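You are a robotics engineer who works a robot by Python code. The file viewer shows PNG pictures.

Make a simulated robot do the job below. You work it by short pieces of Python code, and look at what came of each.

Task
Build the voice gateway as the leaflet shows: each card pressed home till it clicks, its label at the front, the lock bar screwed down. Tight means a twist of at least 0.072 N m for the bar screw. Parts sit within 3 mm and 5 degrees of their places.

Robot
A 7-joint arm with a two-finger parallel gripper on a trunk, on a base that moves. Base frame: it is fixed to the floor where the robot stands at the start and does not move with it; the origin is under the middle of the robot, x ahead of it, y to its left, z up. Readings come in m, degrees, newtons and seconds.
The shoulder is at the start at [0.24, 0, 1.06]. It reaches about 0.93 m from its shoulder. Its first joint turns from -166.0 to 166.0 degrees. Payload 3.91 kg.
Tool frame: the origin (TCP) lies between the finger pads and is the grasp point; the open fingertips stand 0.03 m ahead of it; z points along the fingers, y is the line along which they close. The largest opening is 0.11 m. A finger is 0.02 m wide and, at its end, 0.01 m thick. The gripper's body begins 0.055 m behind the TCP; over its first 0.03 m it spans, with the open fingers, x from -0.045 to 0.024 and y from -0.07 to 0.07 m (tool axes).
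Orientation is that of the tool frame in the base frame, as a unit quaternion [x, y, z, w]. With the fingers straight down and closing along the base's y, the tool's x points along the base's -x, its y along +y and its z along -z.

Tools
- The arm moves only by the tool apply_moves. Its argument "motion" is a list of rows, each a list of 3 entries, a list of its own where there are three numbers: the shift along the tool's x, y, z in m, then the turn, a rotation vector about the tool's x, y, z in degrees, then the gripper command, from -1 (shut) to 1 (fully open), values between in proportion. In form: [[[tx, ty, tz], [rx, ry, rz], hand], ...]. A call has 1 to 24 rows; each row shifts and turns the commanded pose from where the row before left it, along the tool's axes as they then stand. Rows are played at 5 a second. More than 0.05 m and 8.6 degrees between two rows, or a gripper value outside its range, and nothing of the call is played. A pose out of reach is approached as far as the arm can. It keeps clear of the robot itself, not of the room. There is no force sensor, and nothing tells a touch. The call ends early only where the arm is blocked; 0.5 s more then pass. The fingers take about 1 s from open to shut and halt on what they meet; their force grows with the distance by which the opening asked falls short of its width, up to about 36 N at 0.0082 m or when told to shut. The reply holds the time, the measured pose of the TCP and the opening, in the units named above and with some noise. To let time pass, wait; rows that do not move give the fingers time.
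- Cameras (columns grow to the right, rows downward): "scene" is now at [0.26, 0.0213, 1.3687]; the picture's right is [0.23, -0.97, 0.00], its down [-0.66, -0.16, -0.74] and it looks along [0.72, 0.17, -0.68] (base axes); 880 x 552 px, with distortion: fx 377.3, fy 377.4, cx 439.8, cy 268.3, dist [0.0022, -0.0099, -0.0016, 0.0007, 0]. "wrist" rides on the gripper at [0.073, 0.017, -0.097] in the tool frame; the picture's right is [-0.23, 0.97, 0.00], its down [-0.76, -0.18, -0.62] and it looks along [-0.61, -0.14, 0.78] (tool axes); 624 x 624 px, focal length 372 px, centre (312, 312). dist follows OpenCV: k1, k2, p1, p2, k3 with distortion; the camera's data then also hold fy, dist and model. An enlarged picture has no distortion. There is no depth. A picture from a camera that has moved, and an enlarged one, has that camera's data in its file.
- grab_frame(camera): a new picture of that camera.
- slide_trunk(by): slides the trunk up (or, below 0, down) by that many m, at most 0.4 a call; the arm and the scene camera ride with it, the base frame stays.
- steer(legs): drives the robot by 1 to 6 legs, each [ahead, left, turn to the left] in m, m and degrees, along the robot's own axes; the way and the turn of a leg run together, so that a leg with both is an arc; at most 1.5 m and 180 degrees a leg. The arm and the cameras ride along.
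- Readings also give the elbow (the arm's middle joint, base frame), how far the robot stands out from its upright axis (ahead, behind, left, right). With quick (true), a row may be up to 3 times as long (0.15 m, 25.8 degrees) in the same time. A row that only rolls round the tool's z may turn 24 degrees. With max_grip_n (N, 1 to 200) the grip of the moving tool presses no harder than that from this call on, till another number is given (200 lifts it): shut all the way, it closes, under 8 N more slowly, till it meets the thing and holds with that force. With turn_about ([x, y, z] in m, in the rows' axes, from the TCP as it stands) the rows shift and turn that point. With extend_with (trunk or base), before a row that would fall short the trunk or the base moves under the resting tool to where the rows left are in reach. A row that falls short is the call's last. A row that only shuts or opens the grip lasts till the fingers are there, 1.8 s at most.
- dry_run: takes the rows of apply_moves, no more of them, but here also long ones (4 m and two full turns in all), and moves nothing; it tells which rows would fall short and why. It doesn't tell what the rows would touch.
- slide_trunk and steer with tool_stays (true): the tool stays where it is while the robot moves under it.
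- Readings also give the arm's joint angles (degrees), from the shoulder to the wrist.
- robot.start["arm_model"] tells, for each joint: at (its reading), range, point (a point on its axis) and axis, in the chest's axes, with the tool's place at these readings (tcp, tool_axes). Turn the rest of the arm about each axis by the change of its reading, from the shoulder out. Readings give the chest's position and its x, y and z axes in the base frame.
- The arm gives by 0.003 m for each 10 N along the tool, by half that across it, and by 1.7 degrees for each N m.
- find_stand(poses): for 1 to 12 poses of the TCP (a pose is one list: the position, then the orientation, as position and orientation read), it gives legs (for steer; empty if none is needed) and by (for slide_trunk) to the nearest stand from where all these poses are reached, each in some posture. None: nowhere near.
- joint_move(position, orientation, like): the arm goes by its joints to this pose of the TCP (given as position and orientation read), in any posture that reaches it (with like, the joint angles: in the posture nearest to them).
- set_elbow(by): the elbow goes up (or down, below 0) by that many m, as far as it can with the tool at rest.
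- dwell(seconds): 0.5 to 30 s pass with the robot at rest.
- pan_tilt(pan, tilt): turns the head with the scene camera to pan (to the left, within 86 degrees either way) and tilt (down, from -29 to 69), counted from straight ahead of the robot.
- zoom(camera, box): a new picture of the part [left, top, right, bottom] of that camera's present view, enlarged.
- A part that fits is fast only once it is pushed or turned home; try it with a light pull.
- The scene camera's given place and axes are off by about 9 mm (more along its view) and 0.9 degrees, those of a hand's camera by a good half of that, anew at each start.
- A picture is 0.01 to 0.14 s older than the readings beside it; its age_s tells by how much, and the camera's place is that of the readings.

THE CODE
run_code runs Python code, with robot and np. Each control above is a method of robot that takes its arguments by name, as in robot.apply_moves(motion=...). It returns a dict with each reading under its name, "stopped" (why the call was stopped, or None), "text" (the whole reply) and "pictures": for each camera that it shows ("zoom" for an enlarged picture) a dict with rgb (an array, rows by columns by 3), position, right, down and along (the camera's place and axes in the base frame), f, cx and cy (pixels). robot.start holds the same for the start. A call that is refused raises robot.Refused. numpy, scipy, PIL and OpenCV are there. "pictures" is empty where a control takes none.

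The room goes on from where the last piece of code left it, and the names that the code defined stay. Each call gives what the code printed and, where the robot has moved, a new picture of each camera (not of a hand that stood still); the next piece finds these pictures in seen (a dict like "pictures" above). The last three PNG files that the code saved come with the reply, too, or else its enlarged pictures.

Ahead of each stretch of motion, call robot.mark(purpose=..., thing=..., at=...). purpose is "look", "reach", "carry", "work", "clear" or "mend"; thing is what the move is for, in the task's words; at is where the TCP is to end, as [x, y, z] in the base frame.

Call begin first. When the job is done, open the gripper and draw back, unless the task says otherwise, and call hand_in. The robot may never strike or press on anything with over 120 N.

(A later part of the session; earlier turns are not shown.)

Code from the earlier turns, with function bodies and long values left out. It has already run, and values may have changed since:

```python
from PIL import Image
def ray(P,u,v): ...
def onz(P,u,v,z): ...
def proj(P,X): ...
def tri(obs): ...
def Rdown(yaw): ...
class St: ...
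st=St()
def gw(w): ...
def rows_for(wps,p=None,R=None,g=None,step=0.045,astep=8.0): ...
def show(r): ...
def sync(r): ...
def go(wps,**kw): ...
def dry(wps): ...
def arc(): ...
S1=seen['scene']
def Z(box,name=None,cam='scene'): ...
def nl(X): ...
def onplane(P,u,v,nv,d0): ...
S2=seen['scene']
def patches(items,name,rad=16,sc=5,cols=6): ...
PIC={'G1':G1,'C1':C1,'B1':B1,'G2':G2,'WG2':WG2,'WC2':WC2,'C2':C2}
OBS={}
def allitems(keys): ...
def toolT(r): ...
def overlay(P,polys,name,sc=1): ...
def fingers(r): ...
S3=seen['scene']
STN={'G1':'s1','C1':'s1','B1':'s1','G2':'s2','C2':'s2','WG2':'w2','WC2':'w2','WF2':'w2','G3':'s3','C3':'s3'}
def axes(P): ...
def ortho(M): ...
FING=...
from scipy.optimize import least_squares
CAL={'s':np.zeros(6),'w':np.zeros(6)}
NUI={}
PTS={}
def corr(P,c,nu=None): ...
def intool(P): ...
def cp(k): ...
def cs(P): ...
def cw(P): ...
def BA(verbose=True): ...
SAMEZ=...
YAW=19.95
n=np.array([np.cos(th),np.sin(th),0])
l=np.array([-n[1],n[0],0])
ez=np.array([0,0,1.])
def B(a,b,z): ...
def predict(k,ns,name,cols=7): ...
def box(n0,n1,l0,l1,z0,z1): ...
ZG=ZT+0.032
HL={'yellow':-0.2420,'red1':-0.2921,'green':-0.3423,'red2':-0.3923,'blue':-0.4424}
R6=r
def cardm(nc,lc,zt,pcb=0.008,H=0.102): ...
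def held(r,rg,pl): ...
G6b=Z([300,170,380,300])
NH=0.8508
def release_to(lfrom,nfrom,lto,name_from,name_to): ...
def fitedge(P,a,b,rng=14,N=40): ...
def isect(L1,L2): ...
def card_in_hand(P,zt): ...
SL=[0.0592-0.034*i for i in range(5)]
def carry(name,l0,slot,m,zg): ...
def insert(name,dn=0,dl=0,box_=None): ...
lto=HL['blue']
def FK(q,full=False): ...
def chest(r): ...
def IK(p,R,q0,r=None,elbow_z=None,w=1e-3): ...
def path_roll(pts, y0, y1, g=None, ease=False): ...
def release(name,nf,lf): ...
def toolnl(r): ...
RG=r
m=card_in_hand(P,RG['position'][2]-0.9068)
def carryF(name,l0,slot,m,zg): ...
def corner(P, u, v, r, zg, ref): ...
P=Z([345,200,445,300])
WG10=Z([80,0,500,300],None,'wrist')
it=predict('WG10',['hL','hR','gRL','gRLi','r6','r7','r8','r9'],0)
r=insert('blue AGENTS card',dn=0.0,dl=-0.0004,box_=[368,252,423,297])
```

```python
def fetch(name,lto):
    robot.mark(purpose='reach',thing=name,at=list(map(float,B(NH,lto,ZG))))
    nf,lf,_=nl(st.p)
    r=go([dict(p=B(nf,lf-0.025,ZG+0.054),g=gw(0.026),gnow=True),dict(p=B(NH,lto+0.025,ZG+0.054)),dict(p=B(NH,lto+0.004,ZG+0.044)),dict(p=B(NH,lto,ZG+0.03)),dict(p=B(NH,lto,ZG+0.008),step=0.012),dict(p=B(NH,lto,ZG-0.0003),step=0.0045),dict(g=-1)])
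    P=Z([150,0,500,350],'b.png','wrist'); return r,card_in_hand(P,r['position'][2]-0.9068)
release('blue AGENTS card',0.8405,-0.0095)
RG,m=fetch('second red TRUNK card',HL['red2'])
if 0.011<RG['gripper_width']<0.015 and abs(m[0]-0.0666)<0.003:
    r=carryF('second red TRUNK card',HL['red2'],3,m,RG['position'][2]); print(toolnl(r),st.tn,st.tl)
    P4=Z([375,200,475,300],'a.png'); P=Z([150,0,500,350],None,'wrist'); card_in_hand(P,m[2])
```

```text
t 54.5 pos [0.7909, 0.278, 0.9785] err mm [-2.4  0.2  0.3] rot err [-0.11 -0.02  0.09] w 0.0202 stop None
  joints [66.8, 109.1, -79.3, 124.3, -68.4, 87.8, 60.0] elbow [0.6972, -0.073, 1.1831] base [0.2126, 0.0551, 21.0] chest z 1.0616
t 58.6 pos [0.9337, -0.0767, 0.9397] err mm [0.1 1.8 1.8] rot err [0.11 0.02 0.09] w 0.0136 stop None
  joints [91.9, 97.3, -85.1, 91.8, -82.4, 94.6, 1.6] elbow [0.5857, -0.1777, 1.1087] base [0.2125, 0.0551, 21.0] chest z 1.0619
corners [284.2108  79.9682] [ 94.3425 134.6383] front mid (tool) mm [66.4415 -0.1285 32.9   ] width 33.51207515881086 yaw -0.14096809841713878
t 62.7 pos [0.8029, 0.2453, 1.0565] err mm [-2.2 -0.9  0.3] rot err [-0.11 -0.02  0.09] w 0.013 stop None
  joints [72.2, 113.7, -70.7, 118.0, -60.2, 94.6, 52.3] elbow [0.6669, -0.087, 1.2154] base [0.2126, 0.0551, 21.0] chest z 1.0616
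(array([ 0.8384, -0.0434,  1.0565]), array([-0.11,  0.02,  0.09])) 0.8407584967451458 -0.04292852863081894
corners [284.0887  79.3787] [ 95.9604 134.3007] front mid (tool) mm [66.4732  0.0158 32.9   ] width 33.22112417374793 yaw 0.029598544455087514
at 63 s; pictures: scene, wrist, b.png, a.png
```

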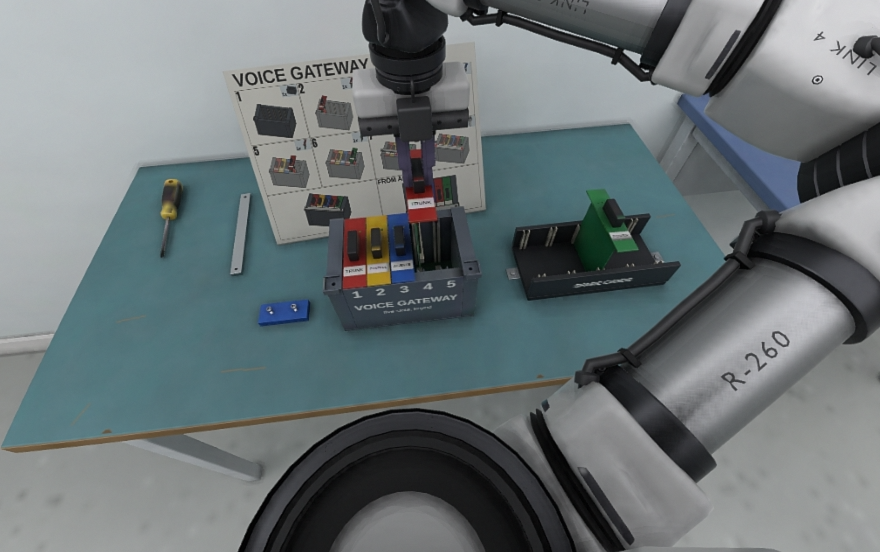

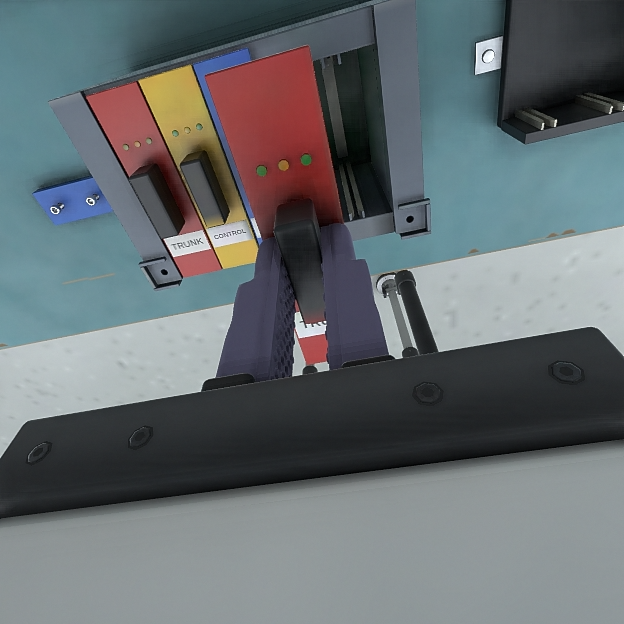

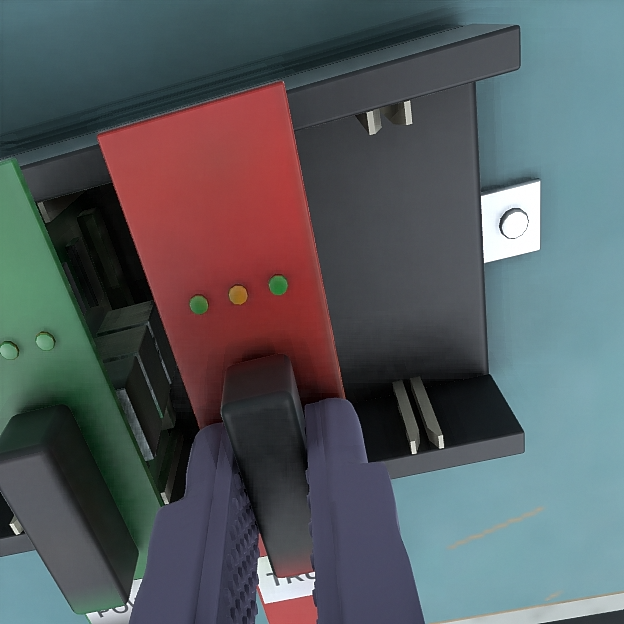

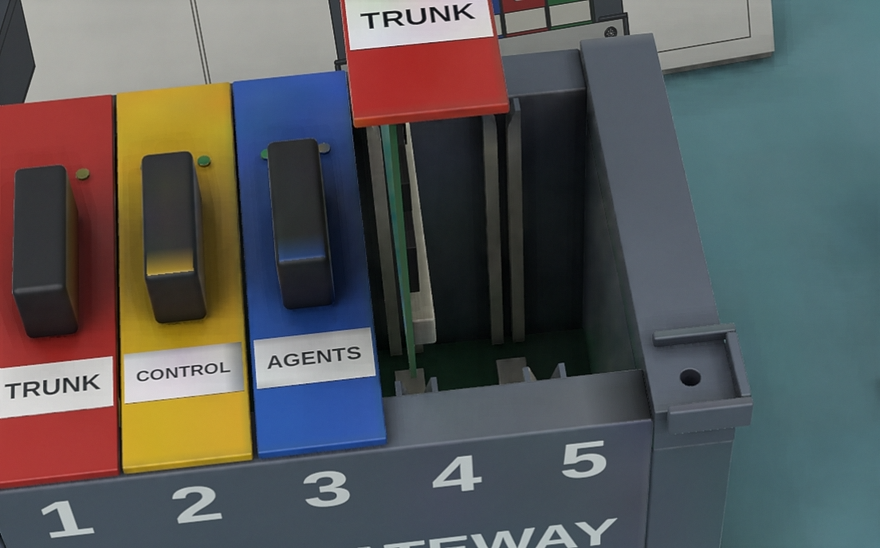

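```python
r=insert('second red TRUNK card',dn=0.0,dl=-0.0004,box_=[392,250,447,295])
if r['position'][2]<0.9415:
    release('second red TRUNK card',0.8406,-0.0433)
    RG,m=fetch('green POWER card',HL['green'])
    if 0.011<RG['gripper_width']<0.015 and abs(m[0]-0.0666)<0.003:
        r=carryF('green POWER card',HL['green'],4,m,RG['position'][2]); print(toolnl(r),st.tn,st.tl)
        P4=Z([390,200,490,300],'c.png'); P=Z([150,0,500,350],None,'wrist'); card_in_hand(P,m[2])
```

```text
t 63.9 pos [0.8052, 0.2446, 1.0387] err mm [ 0.1 -1.5  1. ] rot err [-0.11 -0.02  0.09] w 0.013 stop None
  joints [72.2, 112.5, -72.7, 119.6, -62.0, 92.9, 52.7] elbow [0.67, -0.0914, 1.2068] base [0.2126, 0.0551, 21.0] chest z 1.0616
t 66.3 pos [0.8038, 0.2463, 0.9393] err mm [-0.9 -0.1 10.6] rot err [-0.21 -0.15  0.09] w 0.013 stop None
  joints [71.0, 106.3, -84.5, 125.9, -73.7, 84.9, 56.0] elbow [0.685, -0.0943, 1.1647] base [0.2126, 0.0551, 21.0] chest z 1.0612
pressed (array([ 0.8396, -0.0427,  0.9393]), array([-0.25, -0.07,  0.09]))
t 67.0 pos [0.8037, 0.2466, 0.9393] err mm [-1.3  0.1 -2.5] rot err [-0.32 -0.17  0.2 ] w 0.013 stop None
  joints [71.1, 106.6, -84.2, 126.1, -73.5, 85.0, 56.2] elbow [0.6852, -0.095, 1.1674] base [0.2126, 0.0551, 21.0] chest z 1.0596
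pulled (array([ 0.8396, -0.0424,  0.9393]), array([-0.36, -0.05,  0.2 ]))
t 68.7 pos [0.8025, 0.245, 0.9816] err mm [-2.4 -1.1  3.4] rot err [-0.32 -0.17  0.09] w 0.02 stop None
  joints [71.9, 109.2, -79.0, 124.2, -68.4, 88.1, 54.8] elbow [0.6762, -0.0907, 1.1852] base [0.2126, 0.0551, 21.0] chest z 1.061
t 72.4 pos [0.9157, -0.0299, 0.9393] err mm [-0.8  1.6  1.4] rot err [0.11 0.02 0.2 ] w 0.0137 stop None
  joints [92.1, 98.2, -84.9, 99.8, -80.9, 93.4, 9.5] elbow [0.5844, -0.1771, 1.1162] base [0.2125, 0.0551, 21.0] chest z 1.0612
corners [283.9573  78.8956] [ 95.1929 134.0043] front mid (tool) mm [66.5642  0.0113 32.5   ] width 33.226359870932725 yaw 0.024906548510740714
t 76.0 pos [0.8151, 0.2146, 1.057] err mm [-1.4  0.2  1.2] rot err [0.   0.   0.09] w 0.0136 stop None
  joints [76.5, 112.8, -70.4, 117.5, -60.9, 95.4, 47.5] elbow [0.6493, -0.1072, 1.2096] base [0.2126, 0.0551, 21.0] chest z 1.0606
(array([ 0.8394, -0.0764,  1.057 ]), array([0.  , 0.  , 0.09])) 0.8406358008251871 -0.07678866792233909
corners [284.3449  79.6492] [ 95.5312 130.942 ] front mid (tool) mm [66.7079  0.149  32.5   ] width 33.03148639189502 yaw -0.8637439281730784
at 76 s; pictures: scene, wrist, a.png, b.png, c.png
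```

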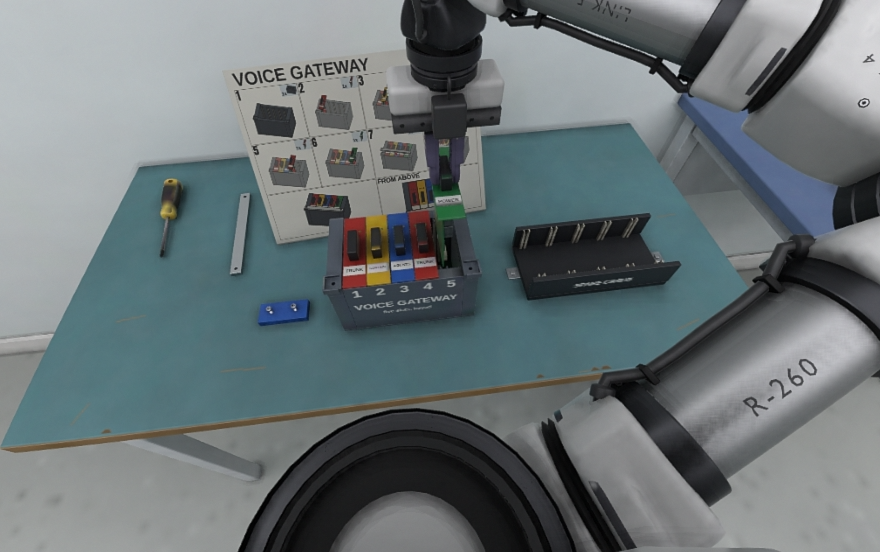

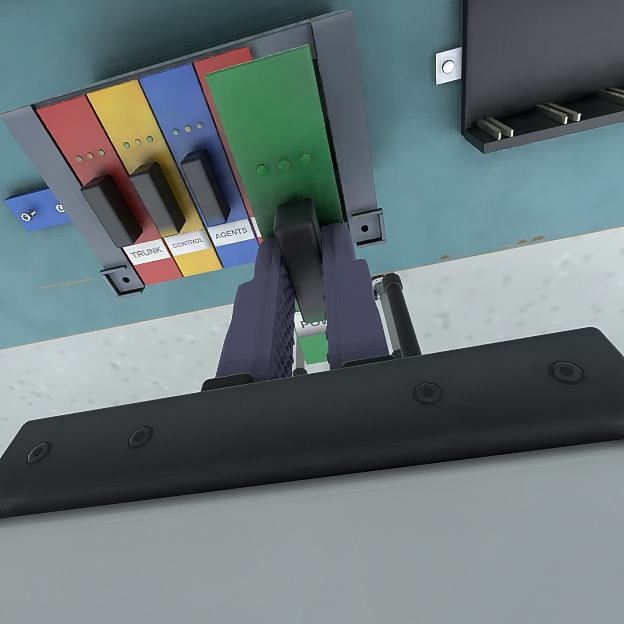

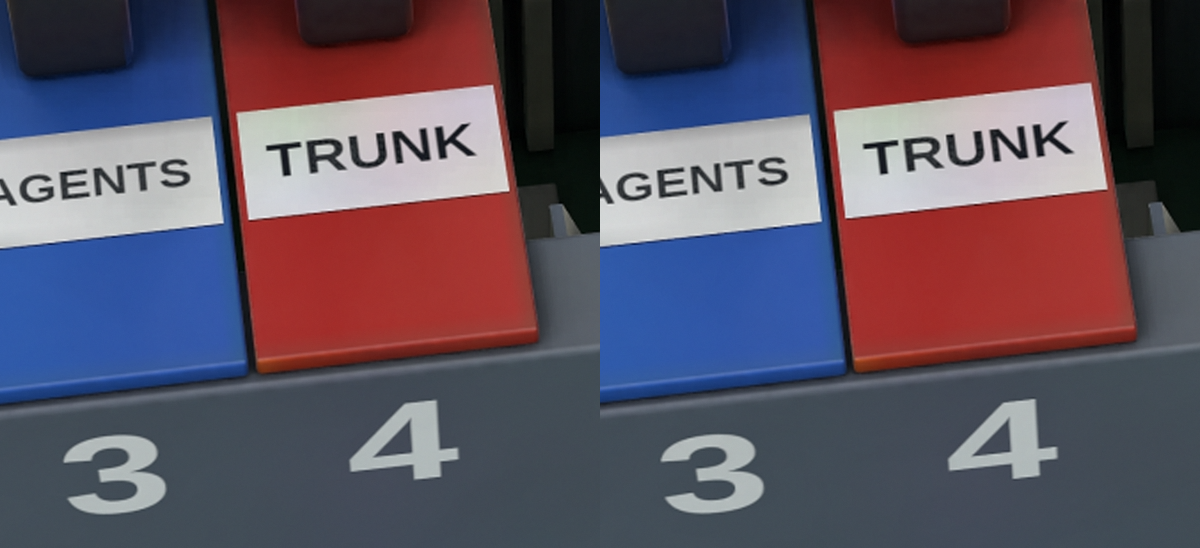

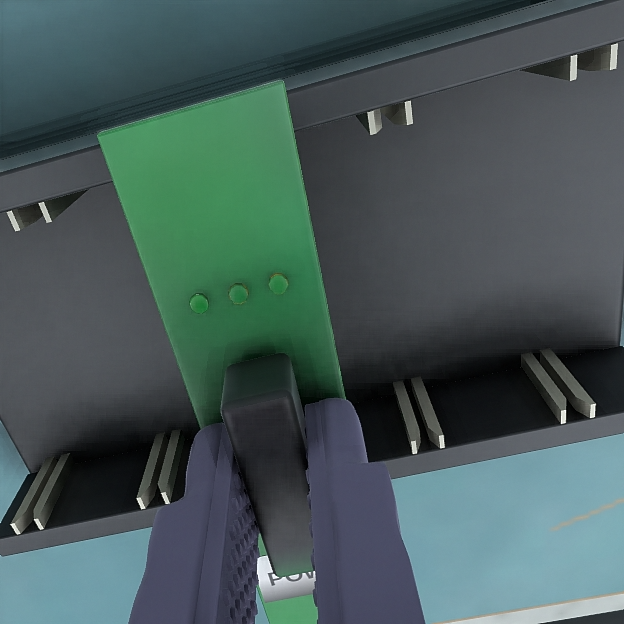

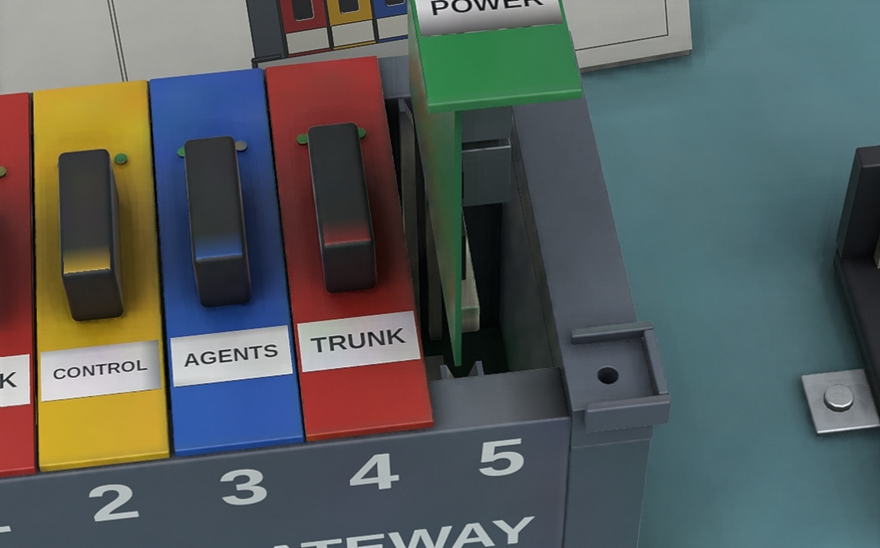

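```python
r=insert('green POWER card',dn=0.0003,dl=-0.0003,box_=[416,248,471,293])
G11=Z([315,200,495,335],'b.png')
```

```text
t 77.2 pos [0.8167, 0.214, 1.04] err mm [-0.1 -0.5  2.7] rot err [-0.09 -0.13  0.09] w 0.0136 stop None
  joints [76.4, 111.7, -72.4, 118.8, -62.8, 93.9, 47.8] elbow [0.6498, -0.1054, 1.2016] base [0.2126, 0.0551, 21.0] chest z 1.0606
RESISTANCE
at 77 s; pictures: scene, wrist, b.png
```

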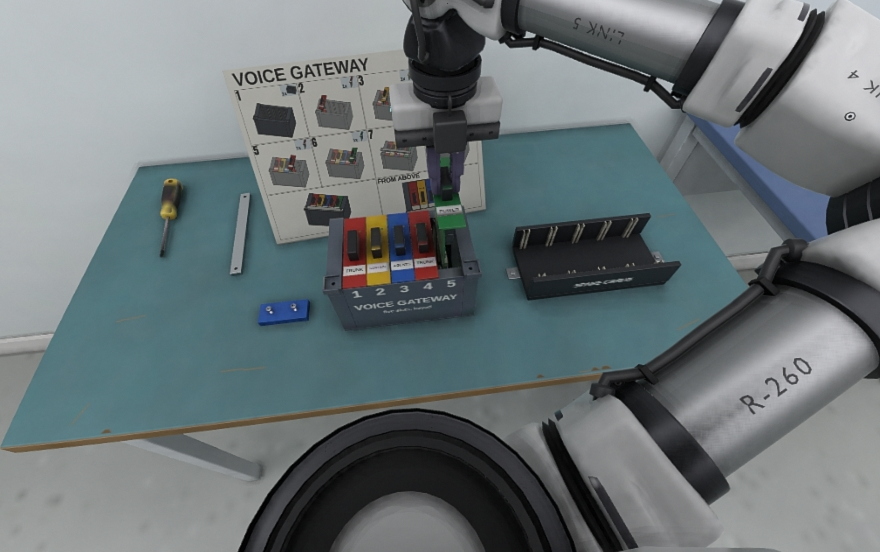

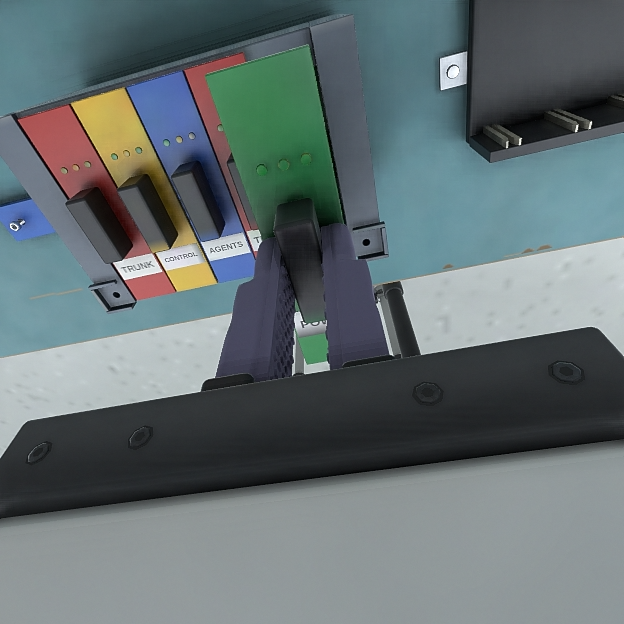

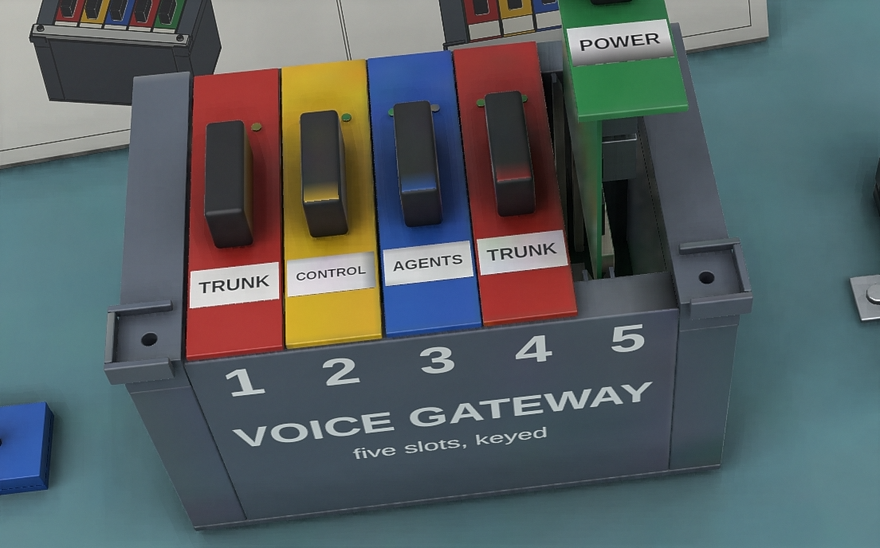

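```python
nt,lt,zg=st.tn,st.tl,st.zg
r=go([dict(p=B(nt,lt,zg+0.085),step=0.007)])
if r['position'][2]-st.p[2]<0.004:
    r=go([dict(p=B(nt,lt,zg+0.014),step=0.018),dict(p=B(nt,lt,zg-0.002),step=0.006),dict(p=B(nt,lt,zg-0.012),step=0.003)]); print('pressed',toolnl(r))
    z1=r['position'][2]; bx=[416,248,471,293]; E1=Z(bx)
    r=go([dict(p=B(nt,lt,z1+0.0025),step=0.007)]); E2=Z(bx)
    Image.fromarray(np.hstack([E1['rgb'][:,140:740],E2['rgb'][:,140:740]])).save('a.png')
    G11=Z([315,200,495,335],'b.png')
```

```text
t 77.9 pos [0.8155, 0.2142, 1.0257] err mm [-0.9 -0.4  1.4] rot err [-0.09 -0.13  0.09] w 0.0136 stop None
  joints [76.5, 110.9, -73.6, 120.0, -63.9, 92.8, 48.2] elbow [0.6537, -0.1072, 1.1953] base [0.2126, 0.0551, 21.0] chest z 1.0606
t 80.3 pos [0.8155, 0.215, 0.9401] err mm [-0.9  0.4 12.8] rot err [-0.19 -0.27  0.09] w 0.0136 stop None
  joints [75.4, 106.0, -84.5, 125.0, -74.0, 85.4, 50.9] elbow [0.6647, -0.111, 1.1625] base [0.2126, 0.0551, 21.0] chest z 1.0606
pressed (array([ 0.8399, -0.0762,  0.9401]), array([-0.27, -0.19,  0.09]))
t 81.2 pos [0.8155, 0.215, 0.9401] err mm [-0.9  0.4 -2.5] rot err [-0.19 -0.27  0.09] w 0.0136 stop None
  joints [75.7, 106.3, -84.1, 125.3, -73.7, 85.5, 50.9] elbow [0.6638, -0.1122, 1.1659] base [0.2126, 0.0551, 21.0] chest z 1.0602
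at 81 s; pictures: scene, wrist, a.png, b.png
```

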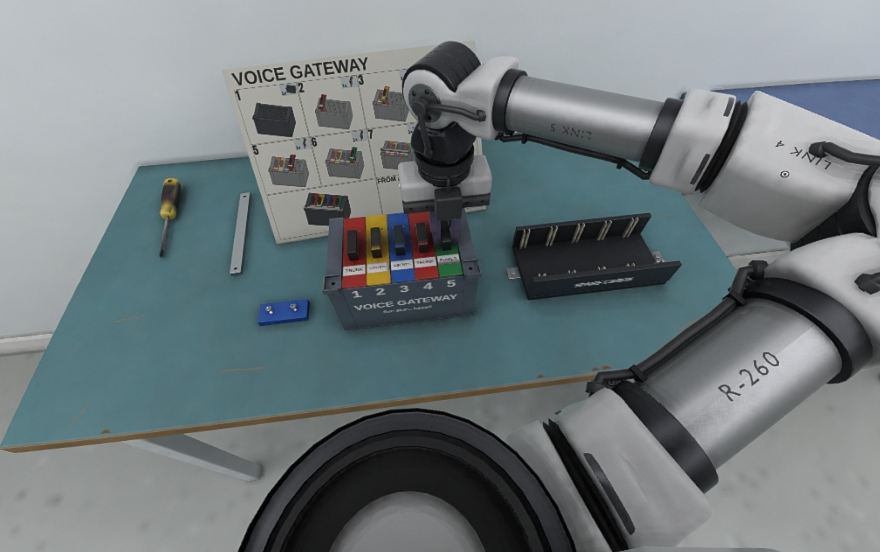

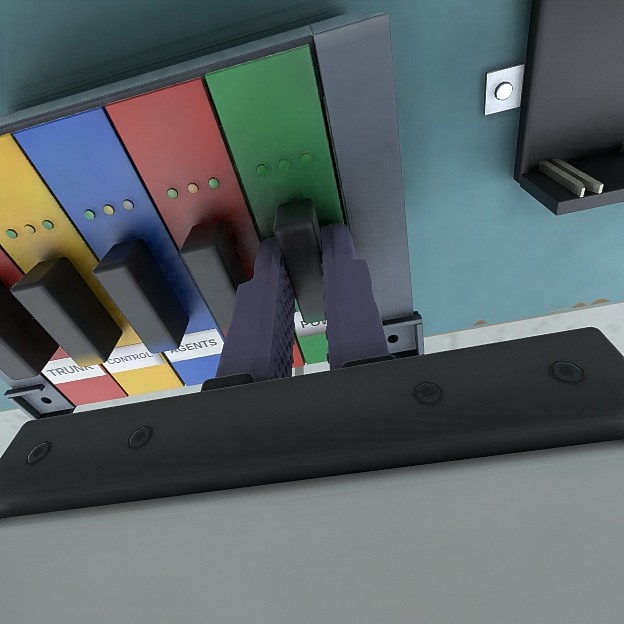

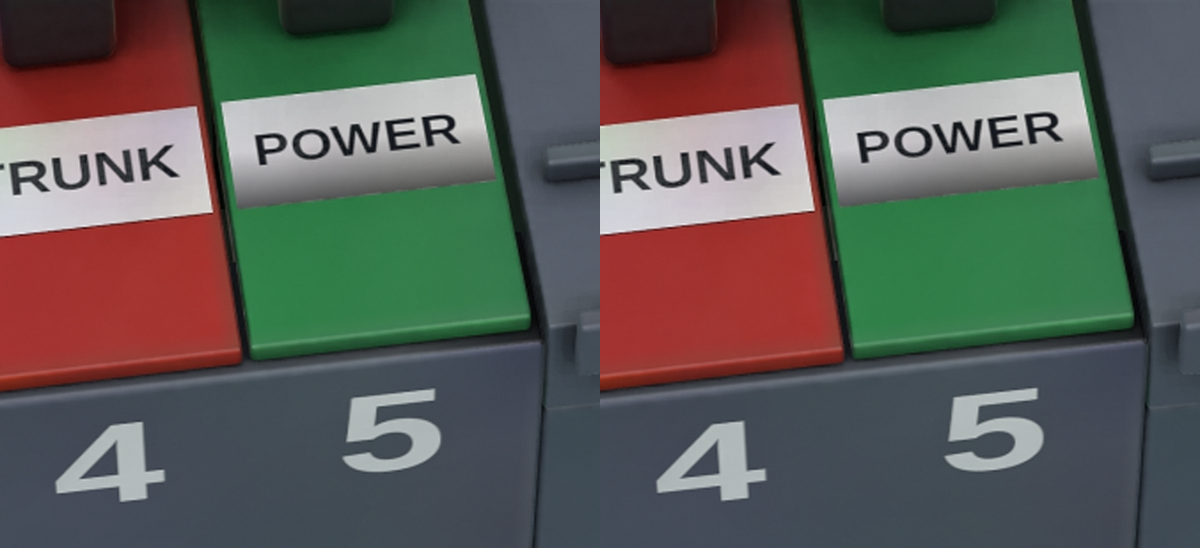

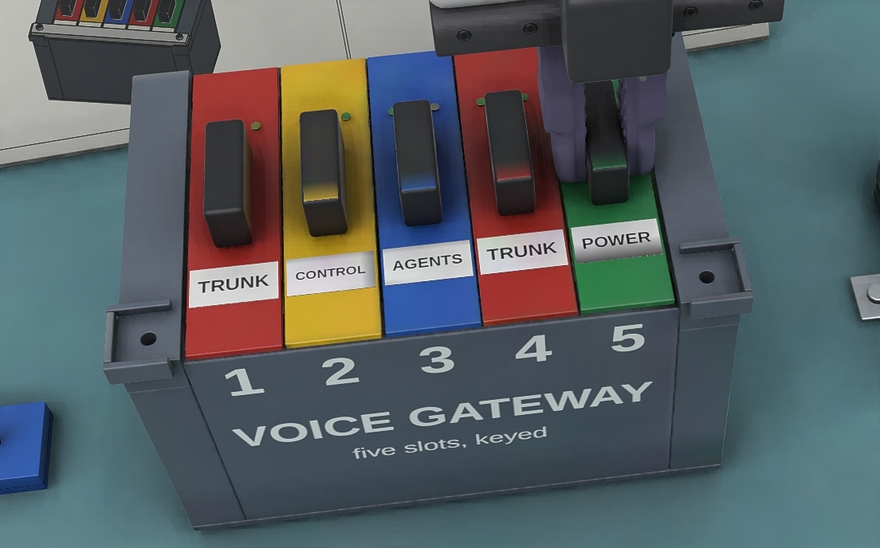

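```python
OBS['B1']=dict(bN=(475,330),bF=(532,104),sL=(584,447),sR=(676,438),dh=(262,48))
OBS['B3']=dict(bN=(444,326),bF=(474,88),sL=(553,456),sR=(635,448),dh=(226,37))
OBS['WS6']=dict(sL=(452,173),sR=(230,233)); OBS['WB6']=dict(bN=(417,88),bF=(374,579))
OBS['WS8']=dict(sL=(521,199),sR=(240,272))
patches(allitems(['B1','B3'])+allitems(['WB6']),'a.png',cols=6,rad=16); patches(allitems(['WS6','WS8']),'b.png',cols=4,rad=40,sc=3)
SC=Z([250,290,320,334],'c.png')
```

```text
at 81 s; pictures: a.png, b.png, c.png
```

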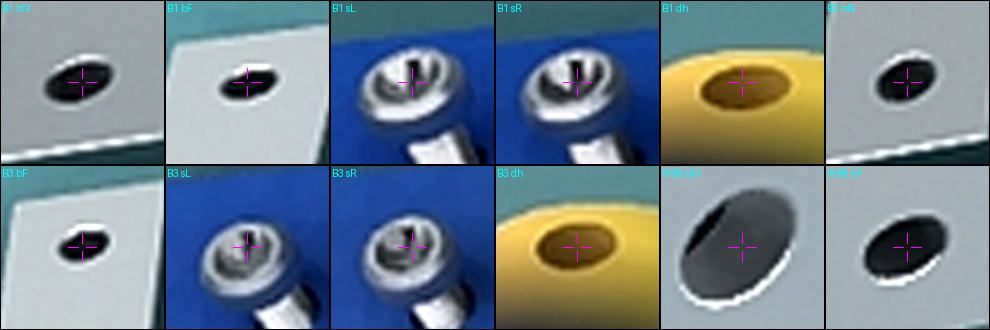

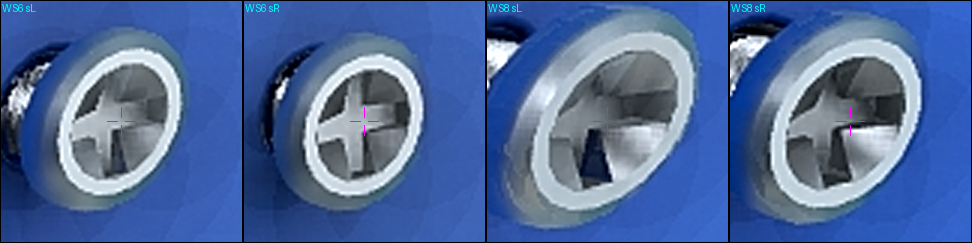

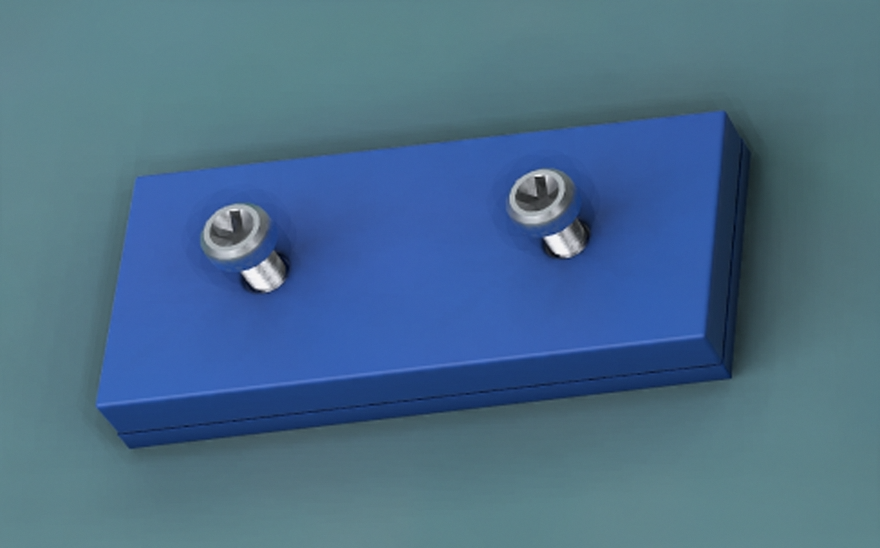

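```python
OBS['B1']=dict(bN=(474.4,329.6),bF=(532,104),sL=(583.6,446.6),sR=(675.6,437.4),dh=(262.6,49))
OBS['B3']=dict(bN=(444,325.5),bF=(474.3,87.5),sL=(552.4,456.6),sR=(633.8,448),dh=(226,37))
OBS['WS6']=dict(sL=(451.7,173.3),sR=(229.7,233.7)); OBS['WB6']=dict(bN=(416.3,88.5),bF=(373.8,579.5))
OBS['WS8']=dict(sL=(522.5,199),sR=(237.5,270.7))
PIC['SC']=SC; STN['SC']='s4'; OBS['SC']=dict(sL=(233.5,228),sR=(538.5,191))
NUI['w10']=np.r_[-0.0015*n,0,0,0]
import re
# readings of the hand are noisy by about 1 mm: loosen the hand stations
src_ba='''
def BA(verbose=True,show=()):
    names=sorted({n_ for k in OBS for n_ in OBS[k] if len({STN[j] for j in OBS if n_ in OBS[j]})>=2})
    stn=sorted({STN[k] for k in OBS})
    X0=[PTS[n_] if n_ in PTS else tri([(cp(k),*OBS[k][n_]) for k in OBS if n_ in OBS[k]])[0] for n_ in names]
    x0=np.r_[CAL['s'],CAL['w'],0,0,0,np.concatenate([NUI.get(s,np.zeros(6)) for s in stn]),np.ravel(X0)]
    o=15+6*len(stn); idx={n_:i for i,n_ in enumerate(names)}
    def res(x,lab=None):
        c={'s':x[:6],'w':x[6:12]}; f=x[12:15]; out=[x[:3]/0.006,x[3:6]/np.radians(0.6),x[6:9]/0.0035,x[9:12]/np.radians(0.35),f/0.0005]
        nu={s:x[15+6*i:21+6*i] for i,s in enumerate(stn)}; X=x[o:].reshape(-1,3)
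        for s in stn: out+= [nu[s][:3]/(0.0012 if s=='s1' else 0.0009 if s[0]=='w' else 0.0005),nu[s][3:]/np.radians(0.15 if s[0]=='w' else 0.08)]
        for k in OBS:
            Q=corr(PIC[k],c[STN[k][0]],nu[STN[k]])
            for n_,uv in OBS[k].items():
                if n_ in idx:
                    e=proj(Q,X[idx[n_]])-uv; out.append(e/0.8)
                    if lab is not None: lab.append((k,n_,e))
        for P,w,s,sx,u,v in FING:
            e=proj(corr(intool(P),c['w']),[sx*(0.01+f[0]),s*(w/2+f[1]),0.03+f[2]])-[u,v]; out.append(e/1.0)
            if lab is not None: lab.append(('fing',(w,s,sx),e))
        for grp in SAMEZ:
            z=np.array([X[idx[g],2] for g in grp if g in idx]); out.append((z-z.mean())/0.0002)
        return np.concatenate(out)
    s=least_squares(res,x0,x_scale=1e-3,loss='soft_l1',f_scale=1.5,max_nfev=30); x=s.x
    CAL['s']=x[:6];CAL['w']=x[6:12]
    for i,k in enumerate(stn): NUI[k]=x[15+6*i:21+6*i]
    for n_ in names: PTS[n_]=x[o+3*idx[n_]:o+3*idx[n_]+3]
    lab=[];res(x,lab); E=np.array([e for _,_,e in lab]); C=np.linalg.inv(s.jac.T@s.jac); sd=np.sqrt(np.diag(C))
    print('rms',np.sqrt((E**2).mean()),'big',[(k,n_,np.round(e,1)) for k,n_,e in lab if np.abs(e).max()>2])
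    for k,i in(('s',0),('w',6)): print(k,np.round(CAL[k][:3]*1000,1),np.round(np.degrees(CAL[k][3:]),2),'sd',np.round(sd[i:i+3]*1000,1),np.round(np.degrees(sd[i+3:i+6]),2))
    print('finger',x[12:15]*1000)
    for n_ in show: print(n_,nl(PTS[n_]),np.round(sd[o+3*idx[n_]:o+3*idx[n_]+3]*1000,1))
'''
exec(src_ba)
SAMEZ+= [['bN','bF'],['sL','sR']]
BA(show=['hL','hR','bN','bF','sL','sR','dh','bolt','c2FL'])
print({k:(np.round(nl(v[:3])*1000,1),np.round(np.degrees(v[3:]),2)) for k,v in NUI.items()})
print('hole pitch',np.linalg.norm(PTS['bN']-PTS['bF']),np.linalg.norm(PTS['hL']-PTS['hR']))
zb=PTS['bN'][2]
for uv in [(385,65),(453,43),(347,604),(399,593)]: print('bar corner',nl(onz(cp('WB6'),*uv,zb)))
print('bar bottom',nl(onplane(cp('B3'),430,351,n,nl(onz(cp('B3'),425,344,zb))[0])),nl(onz(cp('B3'),425,344,zb)))
Q=cp('SC'); sl=nl(PTS['sL'])
print('screw foot',nl(onplane(Q,265,273,n,sl[0])),'head width',np.linalg.norm(onz(Q,200,238,sl[2]-0.002)-onz(Q,277,236,sl[2]-0.002)),'shank',np.linalg.norm(onz(Q,243,275,sl[2]-0.01)-onz(Q,283,264,sl[2]-0.01)))
```

```text
rms 0.35554954292893387 big []
s [ 6.  -0.5  7.9] [-0.11 -0.3   0.83] sd [1.  1.1 1.2] [0.1  0.09 0.09]
w [ 0.5  2.5 -3.8] [-0.37  0.39  0.5 ] sd [0.3 0.5 0.8] [0.12 0.1  0.09]
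finger [-0.0076  0.7909  0.0525]
hL [0.7827 0.0878 0.9073] [0.6 0.6 0.9]
hR [ 0.7828 -0.1065  0.9073] [0.5 0.4 0.9]
bN [0.9259 0.3004 0.7867] [1.1 1.4 1.6]
bF [1.1193 0.317  0.7867] [1.6 1.7 1.6]
sL [0.8207 0.2209 0.8032] [0.8 0.9 1.2]
sR [0.8206 0.1807 0.8035] [0.8 0.8 1.2]
dh [1.163  0.4704 0.81  ] [4.1 5.5 4. ]
bolt [ 0.8508 -0.2024  0.7848] [0.6 0.5 1.2]
c2FL [ 0.7848 -0.2761  0.9068] [0.5 0.5 0.9]
{'s1': (array([-0.3,  0.3,  0.7]), array([-0.  , -0.02, -0.  ])), 's2': (array([ 0.1, -0.2, -0.1]), array([-0.03,  0.02,  0.02])), 'w2': (array([ 0.4, -0.3,  0. ]), array([ 0.01, -0.14,  0.02])), 's3': (array([ 0. ,  0.1, -0.1]), array([-0.01, -0.01,  0.  ])), 'w4': (array([-0.7, -0.2, -0.2]), array([-0.07,  0.04, -0.03])), 'w5': (array([0.2, 0.1, 0.2]), array([-0.05,  0.03, -0.03])), 'w6': (array([0.2, 0. , 0.1]), array([ 0.06, -0.  ,  0.04])), 'w8': (array([-0.3,  0.3, -0.1]), array([ 0.02, -0.  ,  0.05])), 'w9': (array([ 0.2,  0.1, -0.5]), array([-0.03, -0.04,  0.04])), 'w10': (array([-0.3, -0. ,  0.5]), array([-0.01,  0.08, -0.05])), 's4': (array([-0.,  0.,  0.]), array([ 0.03,  0.01, -0.03]))}
hole pitch 0.1940950485753933 0.19425293587665543
bar corner [0.9166 0.2899 0.7867]
bar corner [0.9148 0.3088 0.7867]
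bar corner [1.1297 0.3082 0.7867]
bar corner [1.1288 0.3279 0.7867]
bar bottom [0.9143 0.3088 0.78  ] [0.9143 0.3085 0.7867]
screw foot [0.8207 0.2213 0.7908] head width 0.010285023811946502 shank 0.00525714944345365
at 81 s; pictures: none, as the robot has not moved
```

```python
s1=corr(S1,CAL['s'],NUI['s1']); s2=corr(S2,CAL['s'],NUI['s2']); s3=corr(S3,CAL['s'],NUI['s3'])
for nm,o in dict(TL=[(s1,250,122),(s2,401,150),(s3,223,70)],TR=[(s1,437,105),(s2,634,162),(s3,474,42)],BL=[(s1,278,255),(s2,396,300),(s3,277,243)],BR=[(s1,450,231),(s2,606,322),(s3,485,209)]).items():
    X,e=tri(o); print(nm,nl(X),e)
def pocket(lc,s):
    return [[B(0.7828+a,lc+b,z) for a,b in[(-0.0105,-s*0.008),(-0.0105,s*0.0105),(0.0105,s*0.0105),(0.0105,-s*0.008)]] for z in(0.9073,0.9113)]
overlay(cp('WH8'),pocket(0.0878,1),'a.png',1); overlay(cp('WG2'),pocket(-0.1065,-1),'b.png',2)
PL=Z([318,268,352,298]); PR=Z([456,252,490,282]); Image.fromarray(np.hstack([PL['rgb'][:,130:750],PR['rgb'][:,130:750]])).save('c.png')
q,e=IK(B(1.0226,0.3087,0.811),Rdown(YAW-175),np.array([10,100,-80,60,-70,85,80.])); print(q,e); c,C=chest(st.last); print([nl(c+C@p) for p in FK(q,True)[2]])
```

```text
TL [1.1202 0.2425 1.0471] [array([-1.3, -0.1]), array([ 1.8, -0.7]), array([-0.1,  1.2])]
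TR [ 1.19   -0.1775  1.0332] [array([-0.2,  0.5]), array([ 0.4, -0.1]), array([-0. , -0.6])]
BL [0.974  0.2304 0.7894] [array([-0.2, -0.1]), array([ 0.2, -0.6]), array([0.3, 0.8])]
BR [ 1.0192 -0.186   0.7812] [array([-0.2,  0.2]), array([-0. ,  0.2]), array([ 0.2, -0.4])]
[  3.2675  90.7155 -98.42    64.1844 -85.7262  82.7153  56.8356] 4.422920505047523e-05
[array([ 0.462 , -0.012 ,  1.1601]), array([ 0.4619, -0.012 ,  1.0601]), array([ 0.5698, -0.0158,  1.0614]), array([0.823 , 0.0101, 1.059 ]), array([0.908 , 0.0946, 1.047 ]), array([1.0226, 0.3086, 1.016 ]), array([1.0226, 0.3087, 0.946 ])]
at 81 s; pictures: a.png, b.png, c.png
```

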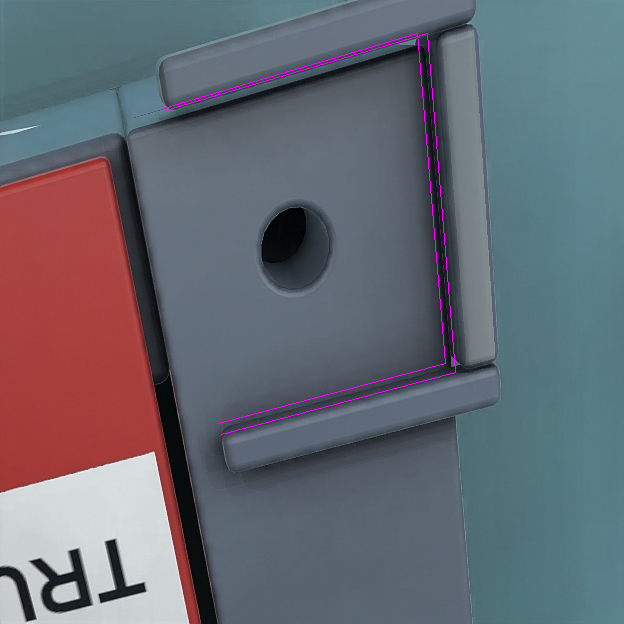

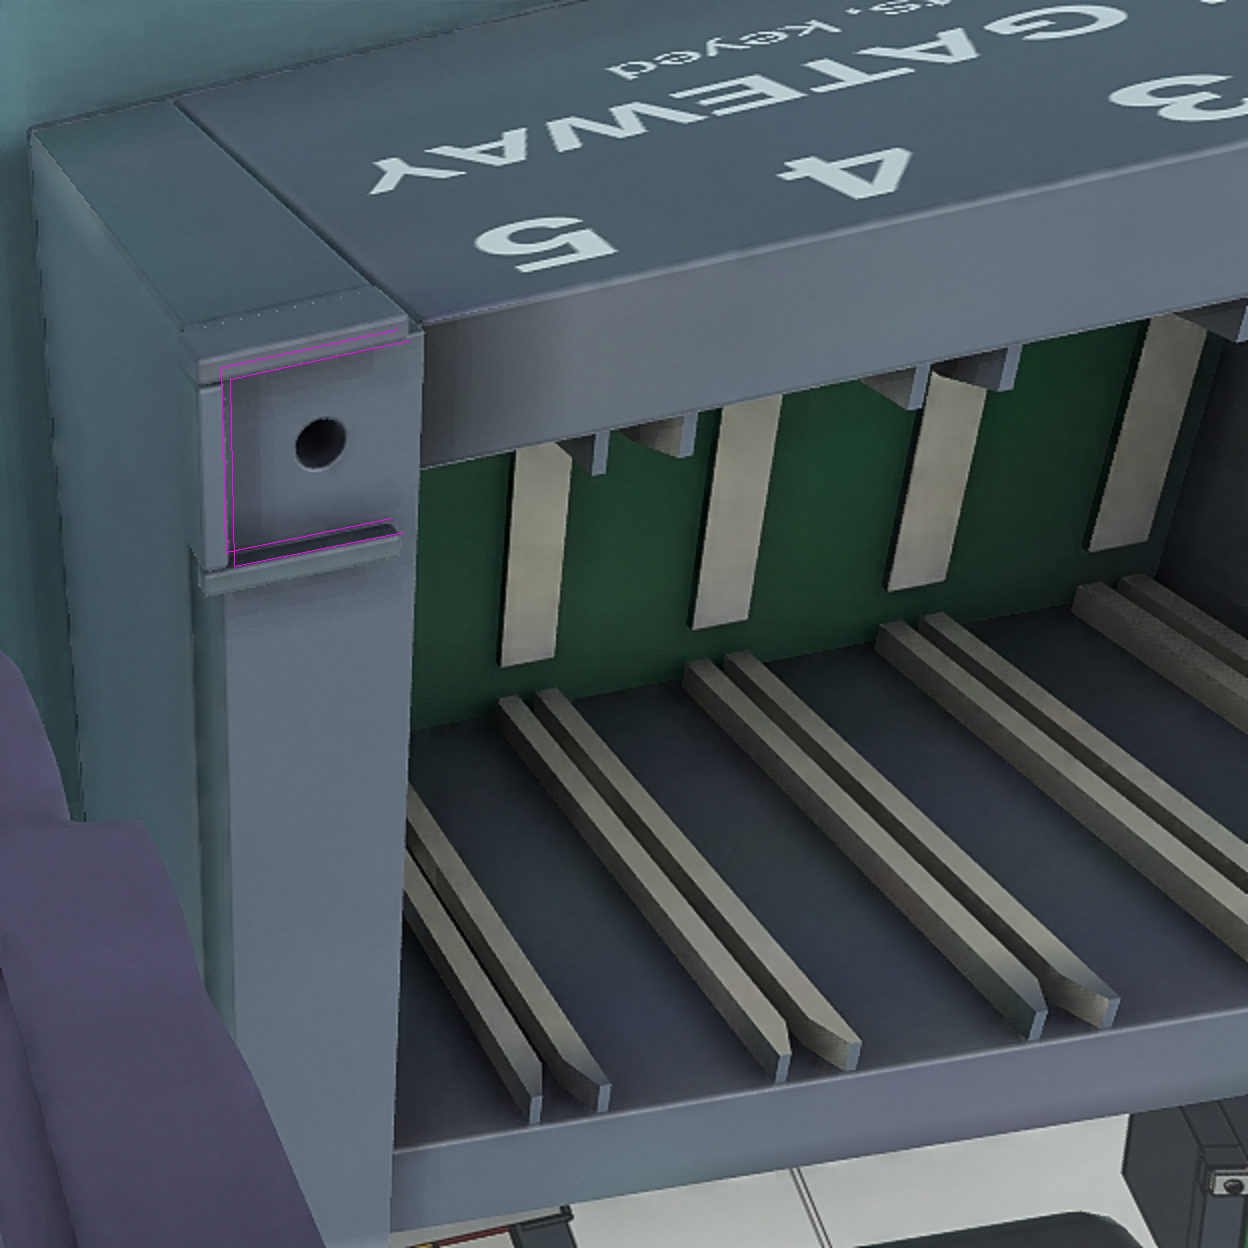

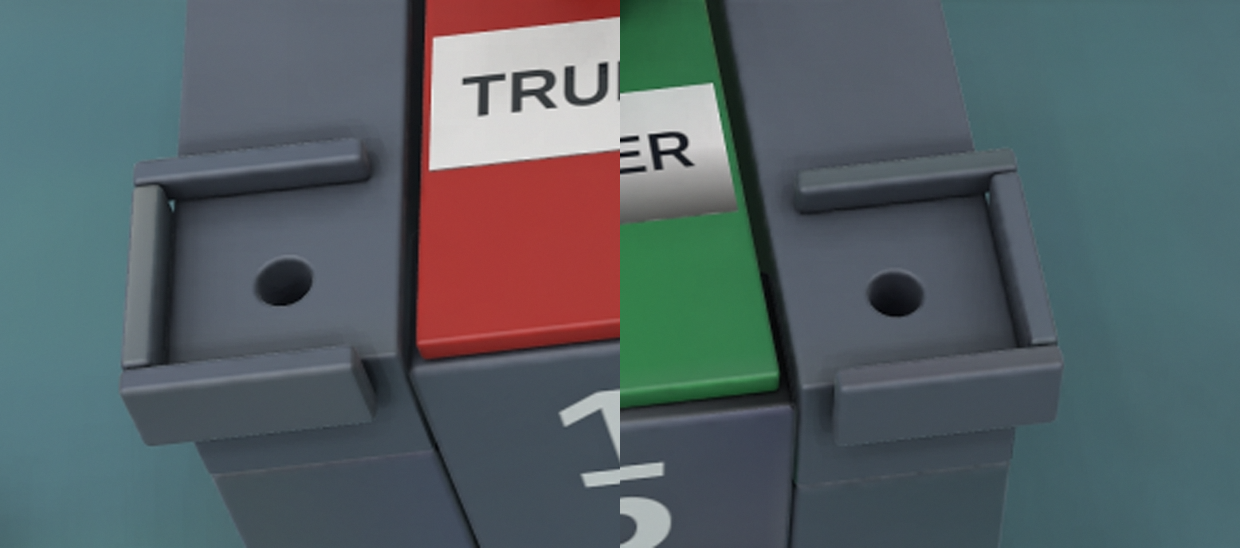

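```python
release('green POWER card',0.8406,-0.0768)
bd=(PTS['bF']-PTS['bN']); bd[2]=0; bd/=np.linalg.norm(bd); byaw=np.degrees(np.arctan2(bd[1],bd[0])); bc=(PTS['bF']+PTS['bN'])/2
gp=bc-0.030*bd; gp[2]=0.8115; print(byaw-YAW,nl(gp))
RB=Rdown(byaw-180)
wp=[dict(p=B(0.842,-0.05,0.998),g=gw(0.036),gnow=True),dict(p=B(0.86,0.12,0.998),R=RB),dict(p=B(0.89,0.22,0.97)),dict(p=B(0.94,0.285,0.925)),dict(p=gp+0.075*ez-0.008*n),dict(p=gp+0.04*ez,step=0.02)]
d=dry(wp+[dict(p=gp)])
if 'every row' in d['text']:
    robot.mark(purpose='reach',thing='lock bar',at=list(map(float,gp)))
    r=go(wp); R12=r
    Z([190,90,330,290],'a.png')
```

```text
t 82.8 pos [0.8157, 0.2163, 0.9797] err mm [-0.7  1.7  1.5] rot err [-0.19 -0.27  0.09] w 0.0204 stop None
  joints [75.8, 107.7, -79.0, 123.4, -69.7, 89.2, 50.3] elbow [0.6632, -0.1132, 1.179] base [0.2126, 0.0551, 21.0] chest z 1.0619
4.901860502818089 [0.9927 0.3061 0.8115]
every row is in reach
t 86.3 pos [0.8278, 0.6264, 0.8527] err mm [-0.9 -0.1  1.2] rot err [-0.14  0.09  0.22] w 0.0363 stop None
  joints [6.6, 95.9, -98.4, 73.3, -81.7, 83.8, 61.9] elbow [0.7729, 0.2705, 1.0919] base [0.2126, 0.0551, 21.0] chest z 1.0589
at 86 s; pictures: scene, wrist, a.png
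```

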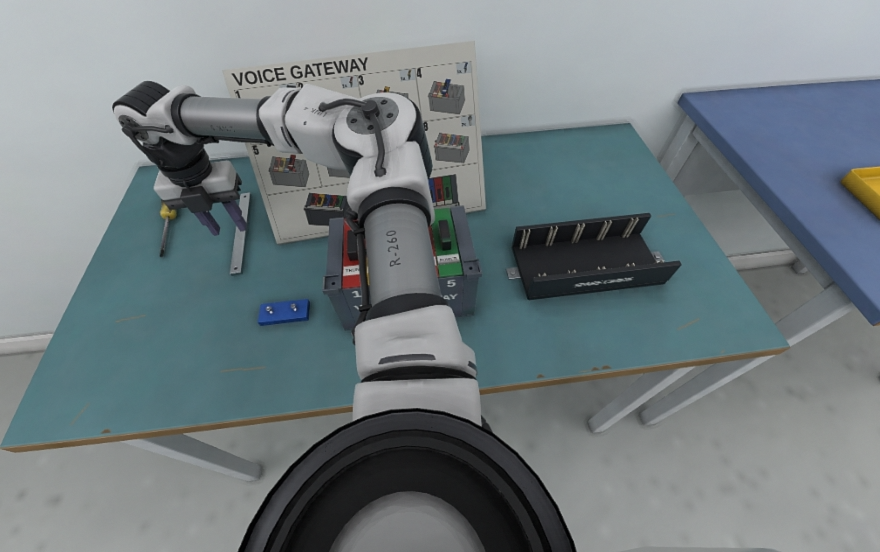

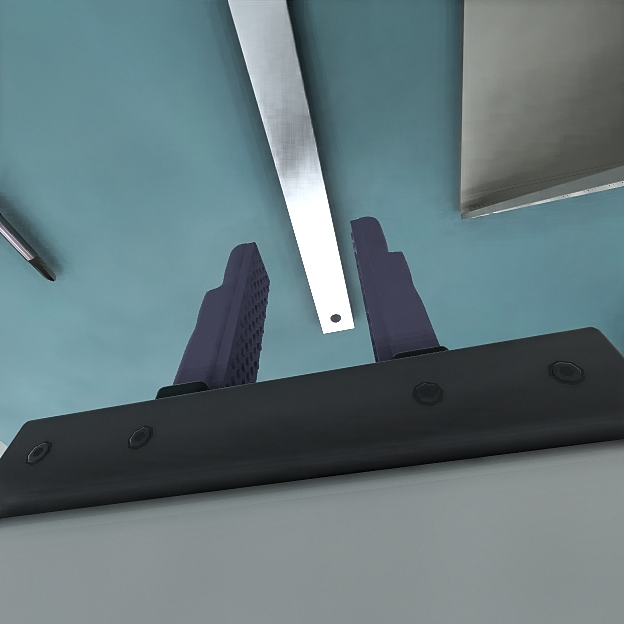

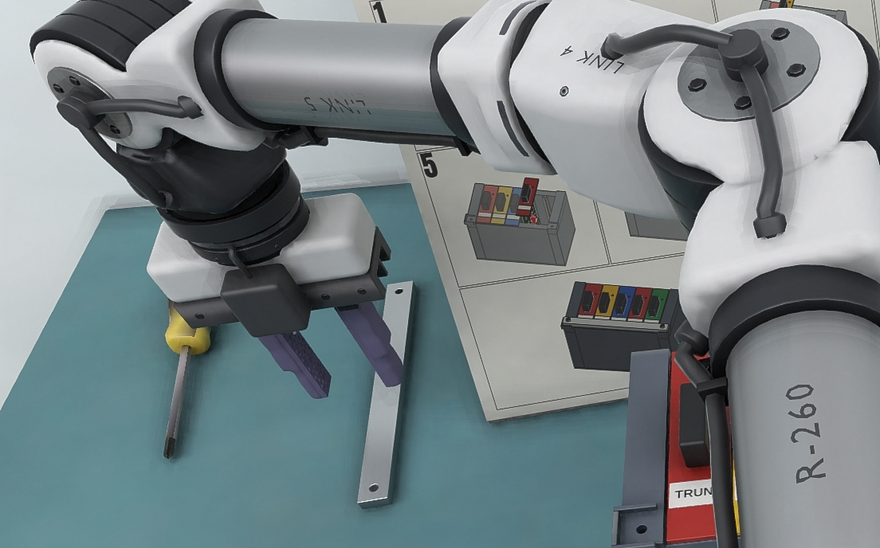

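```python
WB12=Z([180,0,520,340],None,'wrist'); PIC['WB12']=WB12; STN['WB12']='w12'
def barm(c,d,z0=0.7807,z1=0.7867):
    s=np.cross(ez,d); q=[c+a*d+b*s for a,b in[(-.107,-.01),(.107,-.01),(.107,.01),(-.107,.01),(-.107,-.01)]]
    f=lambda X,z:np.array([X[0],X[1],z])
    return [[f(X,z1) for X in q[:2]],[f(X,z1) for X in q[2:4]],[f(X,z1) for X in q[3:5]]]+[[f(c-0.097*d,z1)]]
def clipseg(P,pl):
    return pl
overlay(cp('WB12'),barm(bc,bd)+[[B(0.974,0.2304,0.789),B(1.047,0.2365,0.918)]],'a.png',2)
```

```text
at 86 s; pictures: a.png
```

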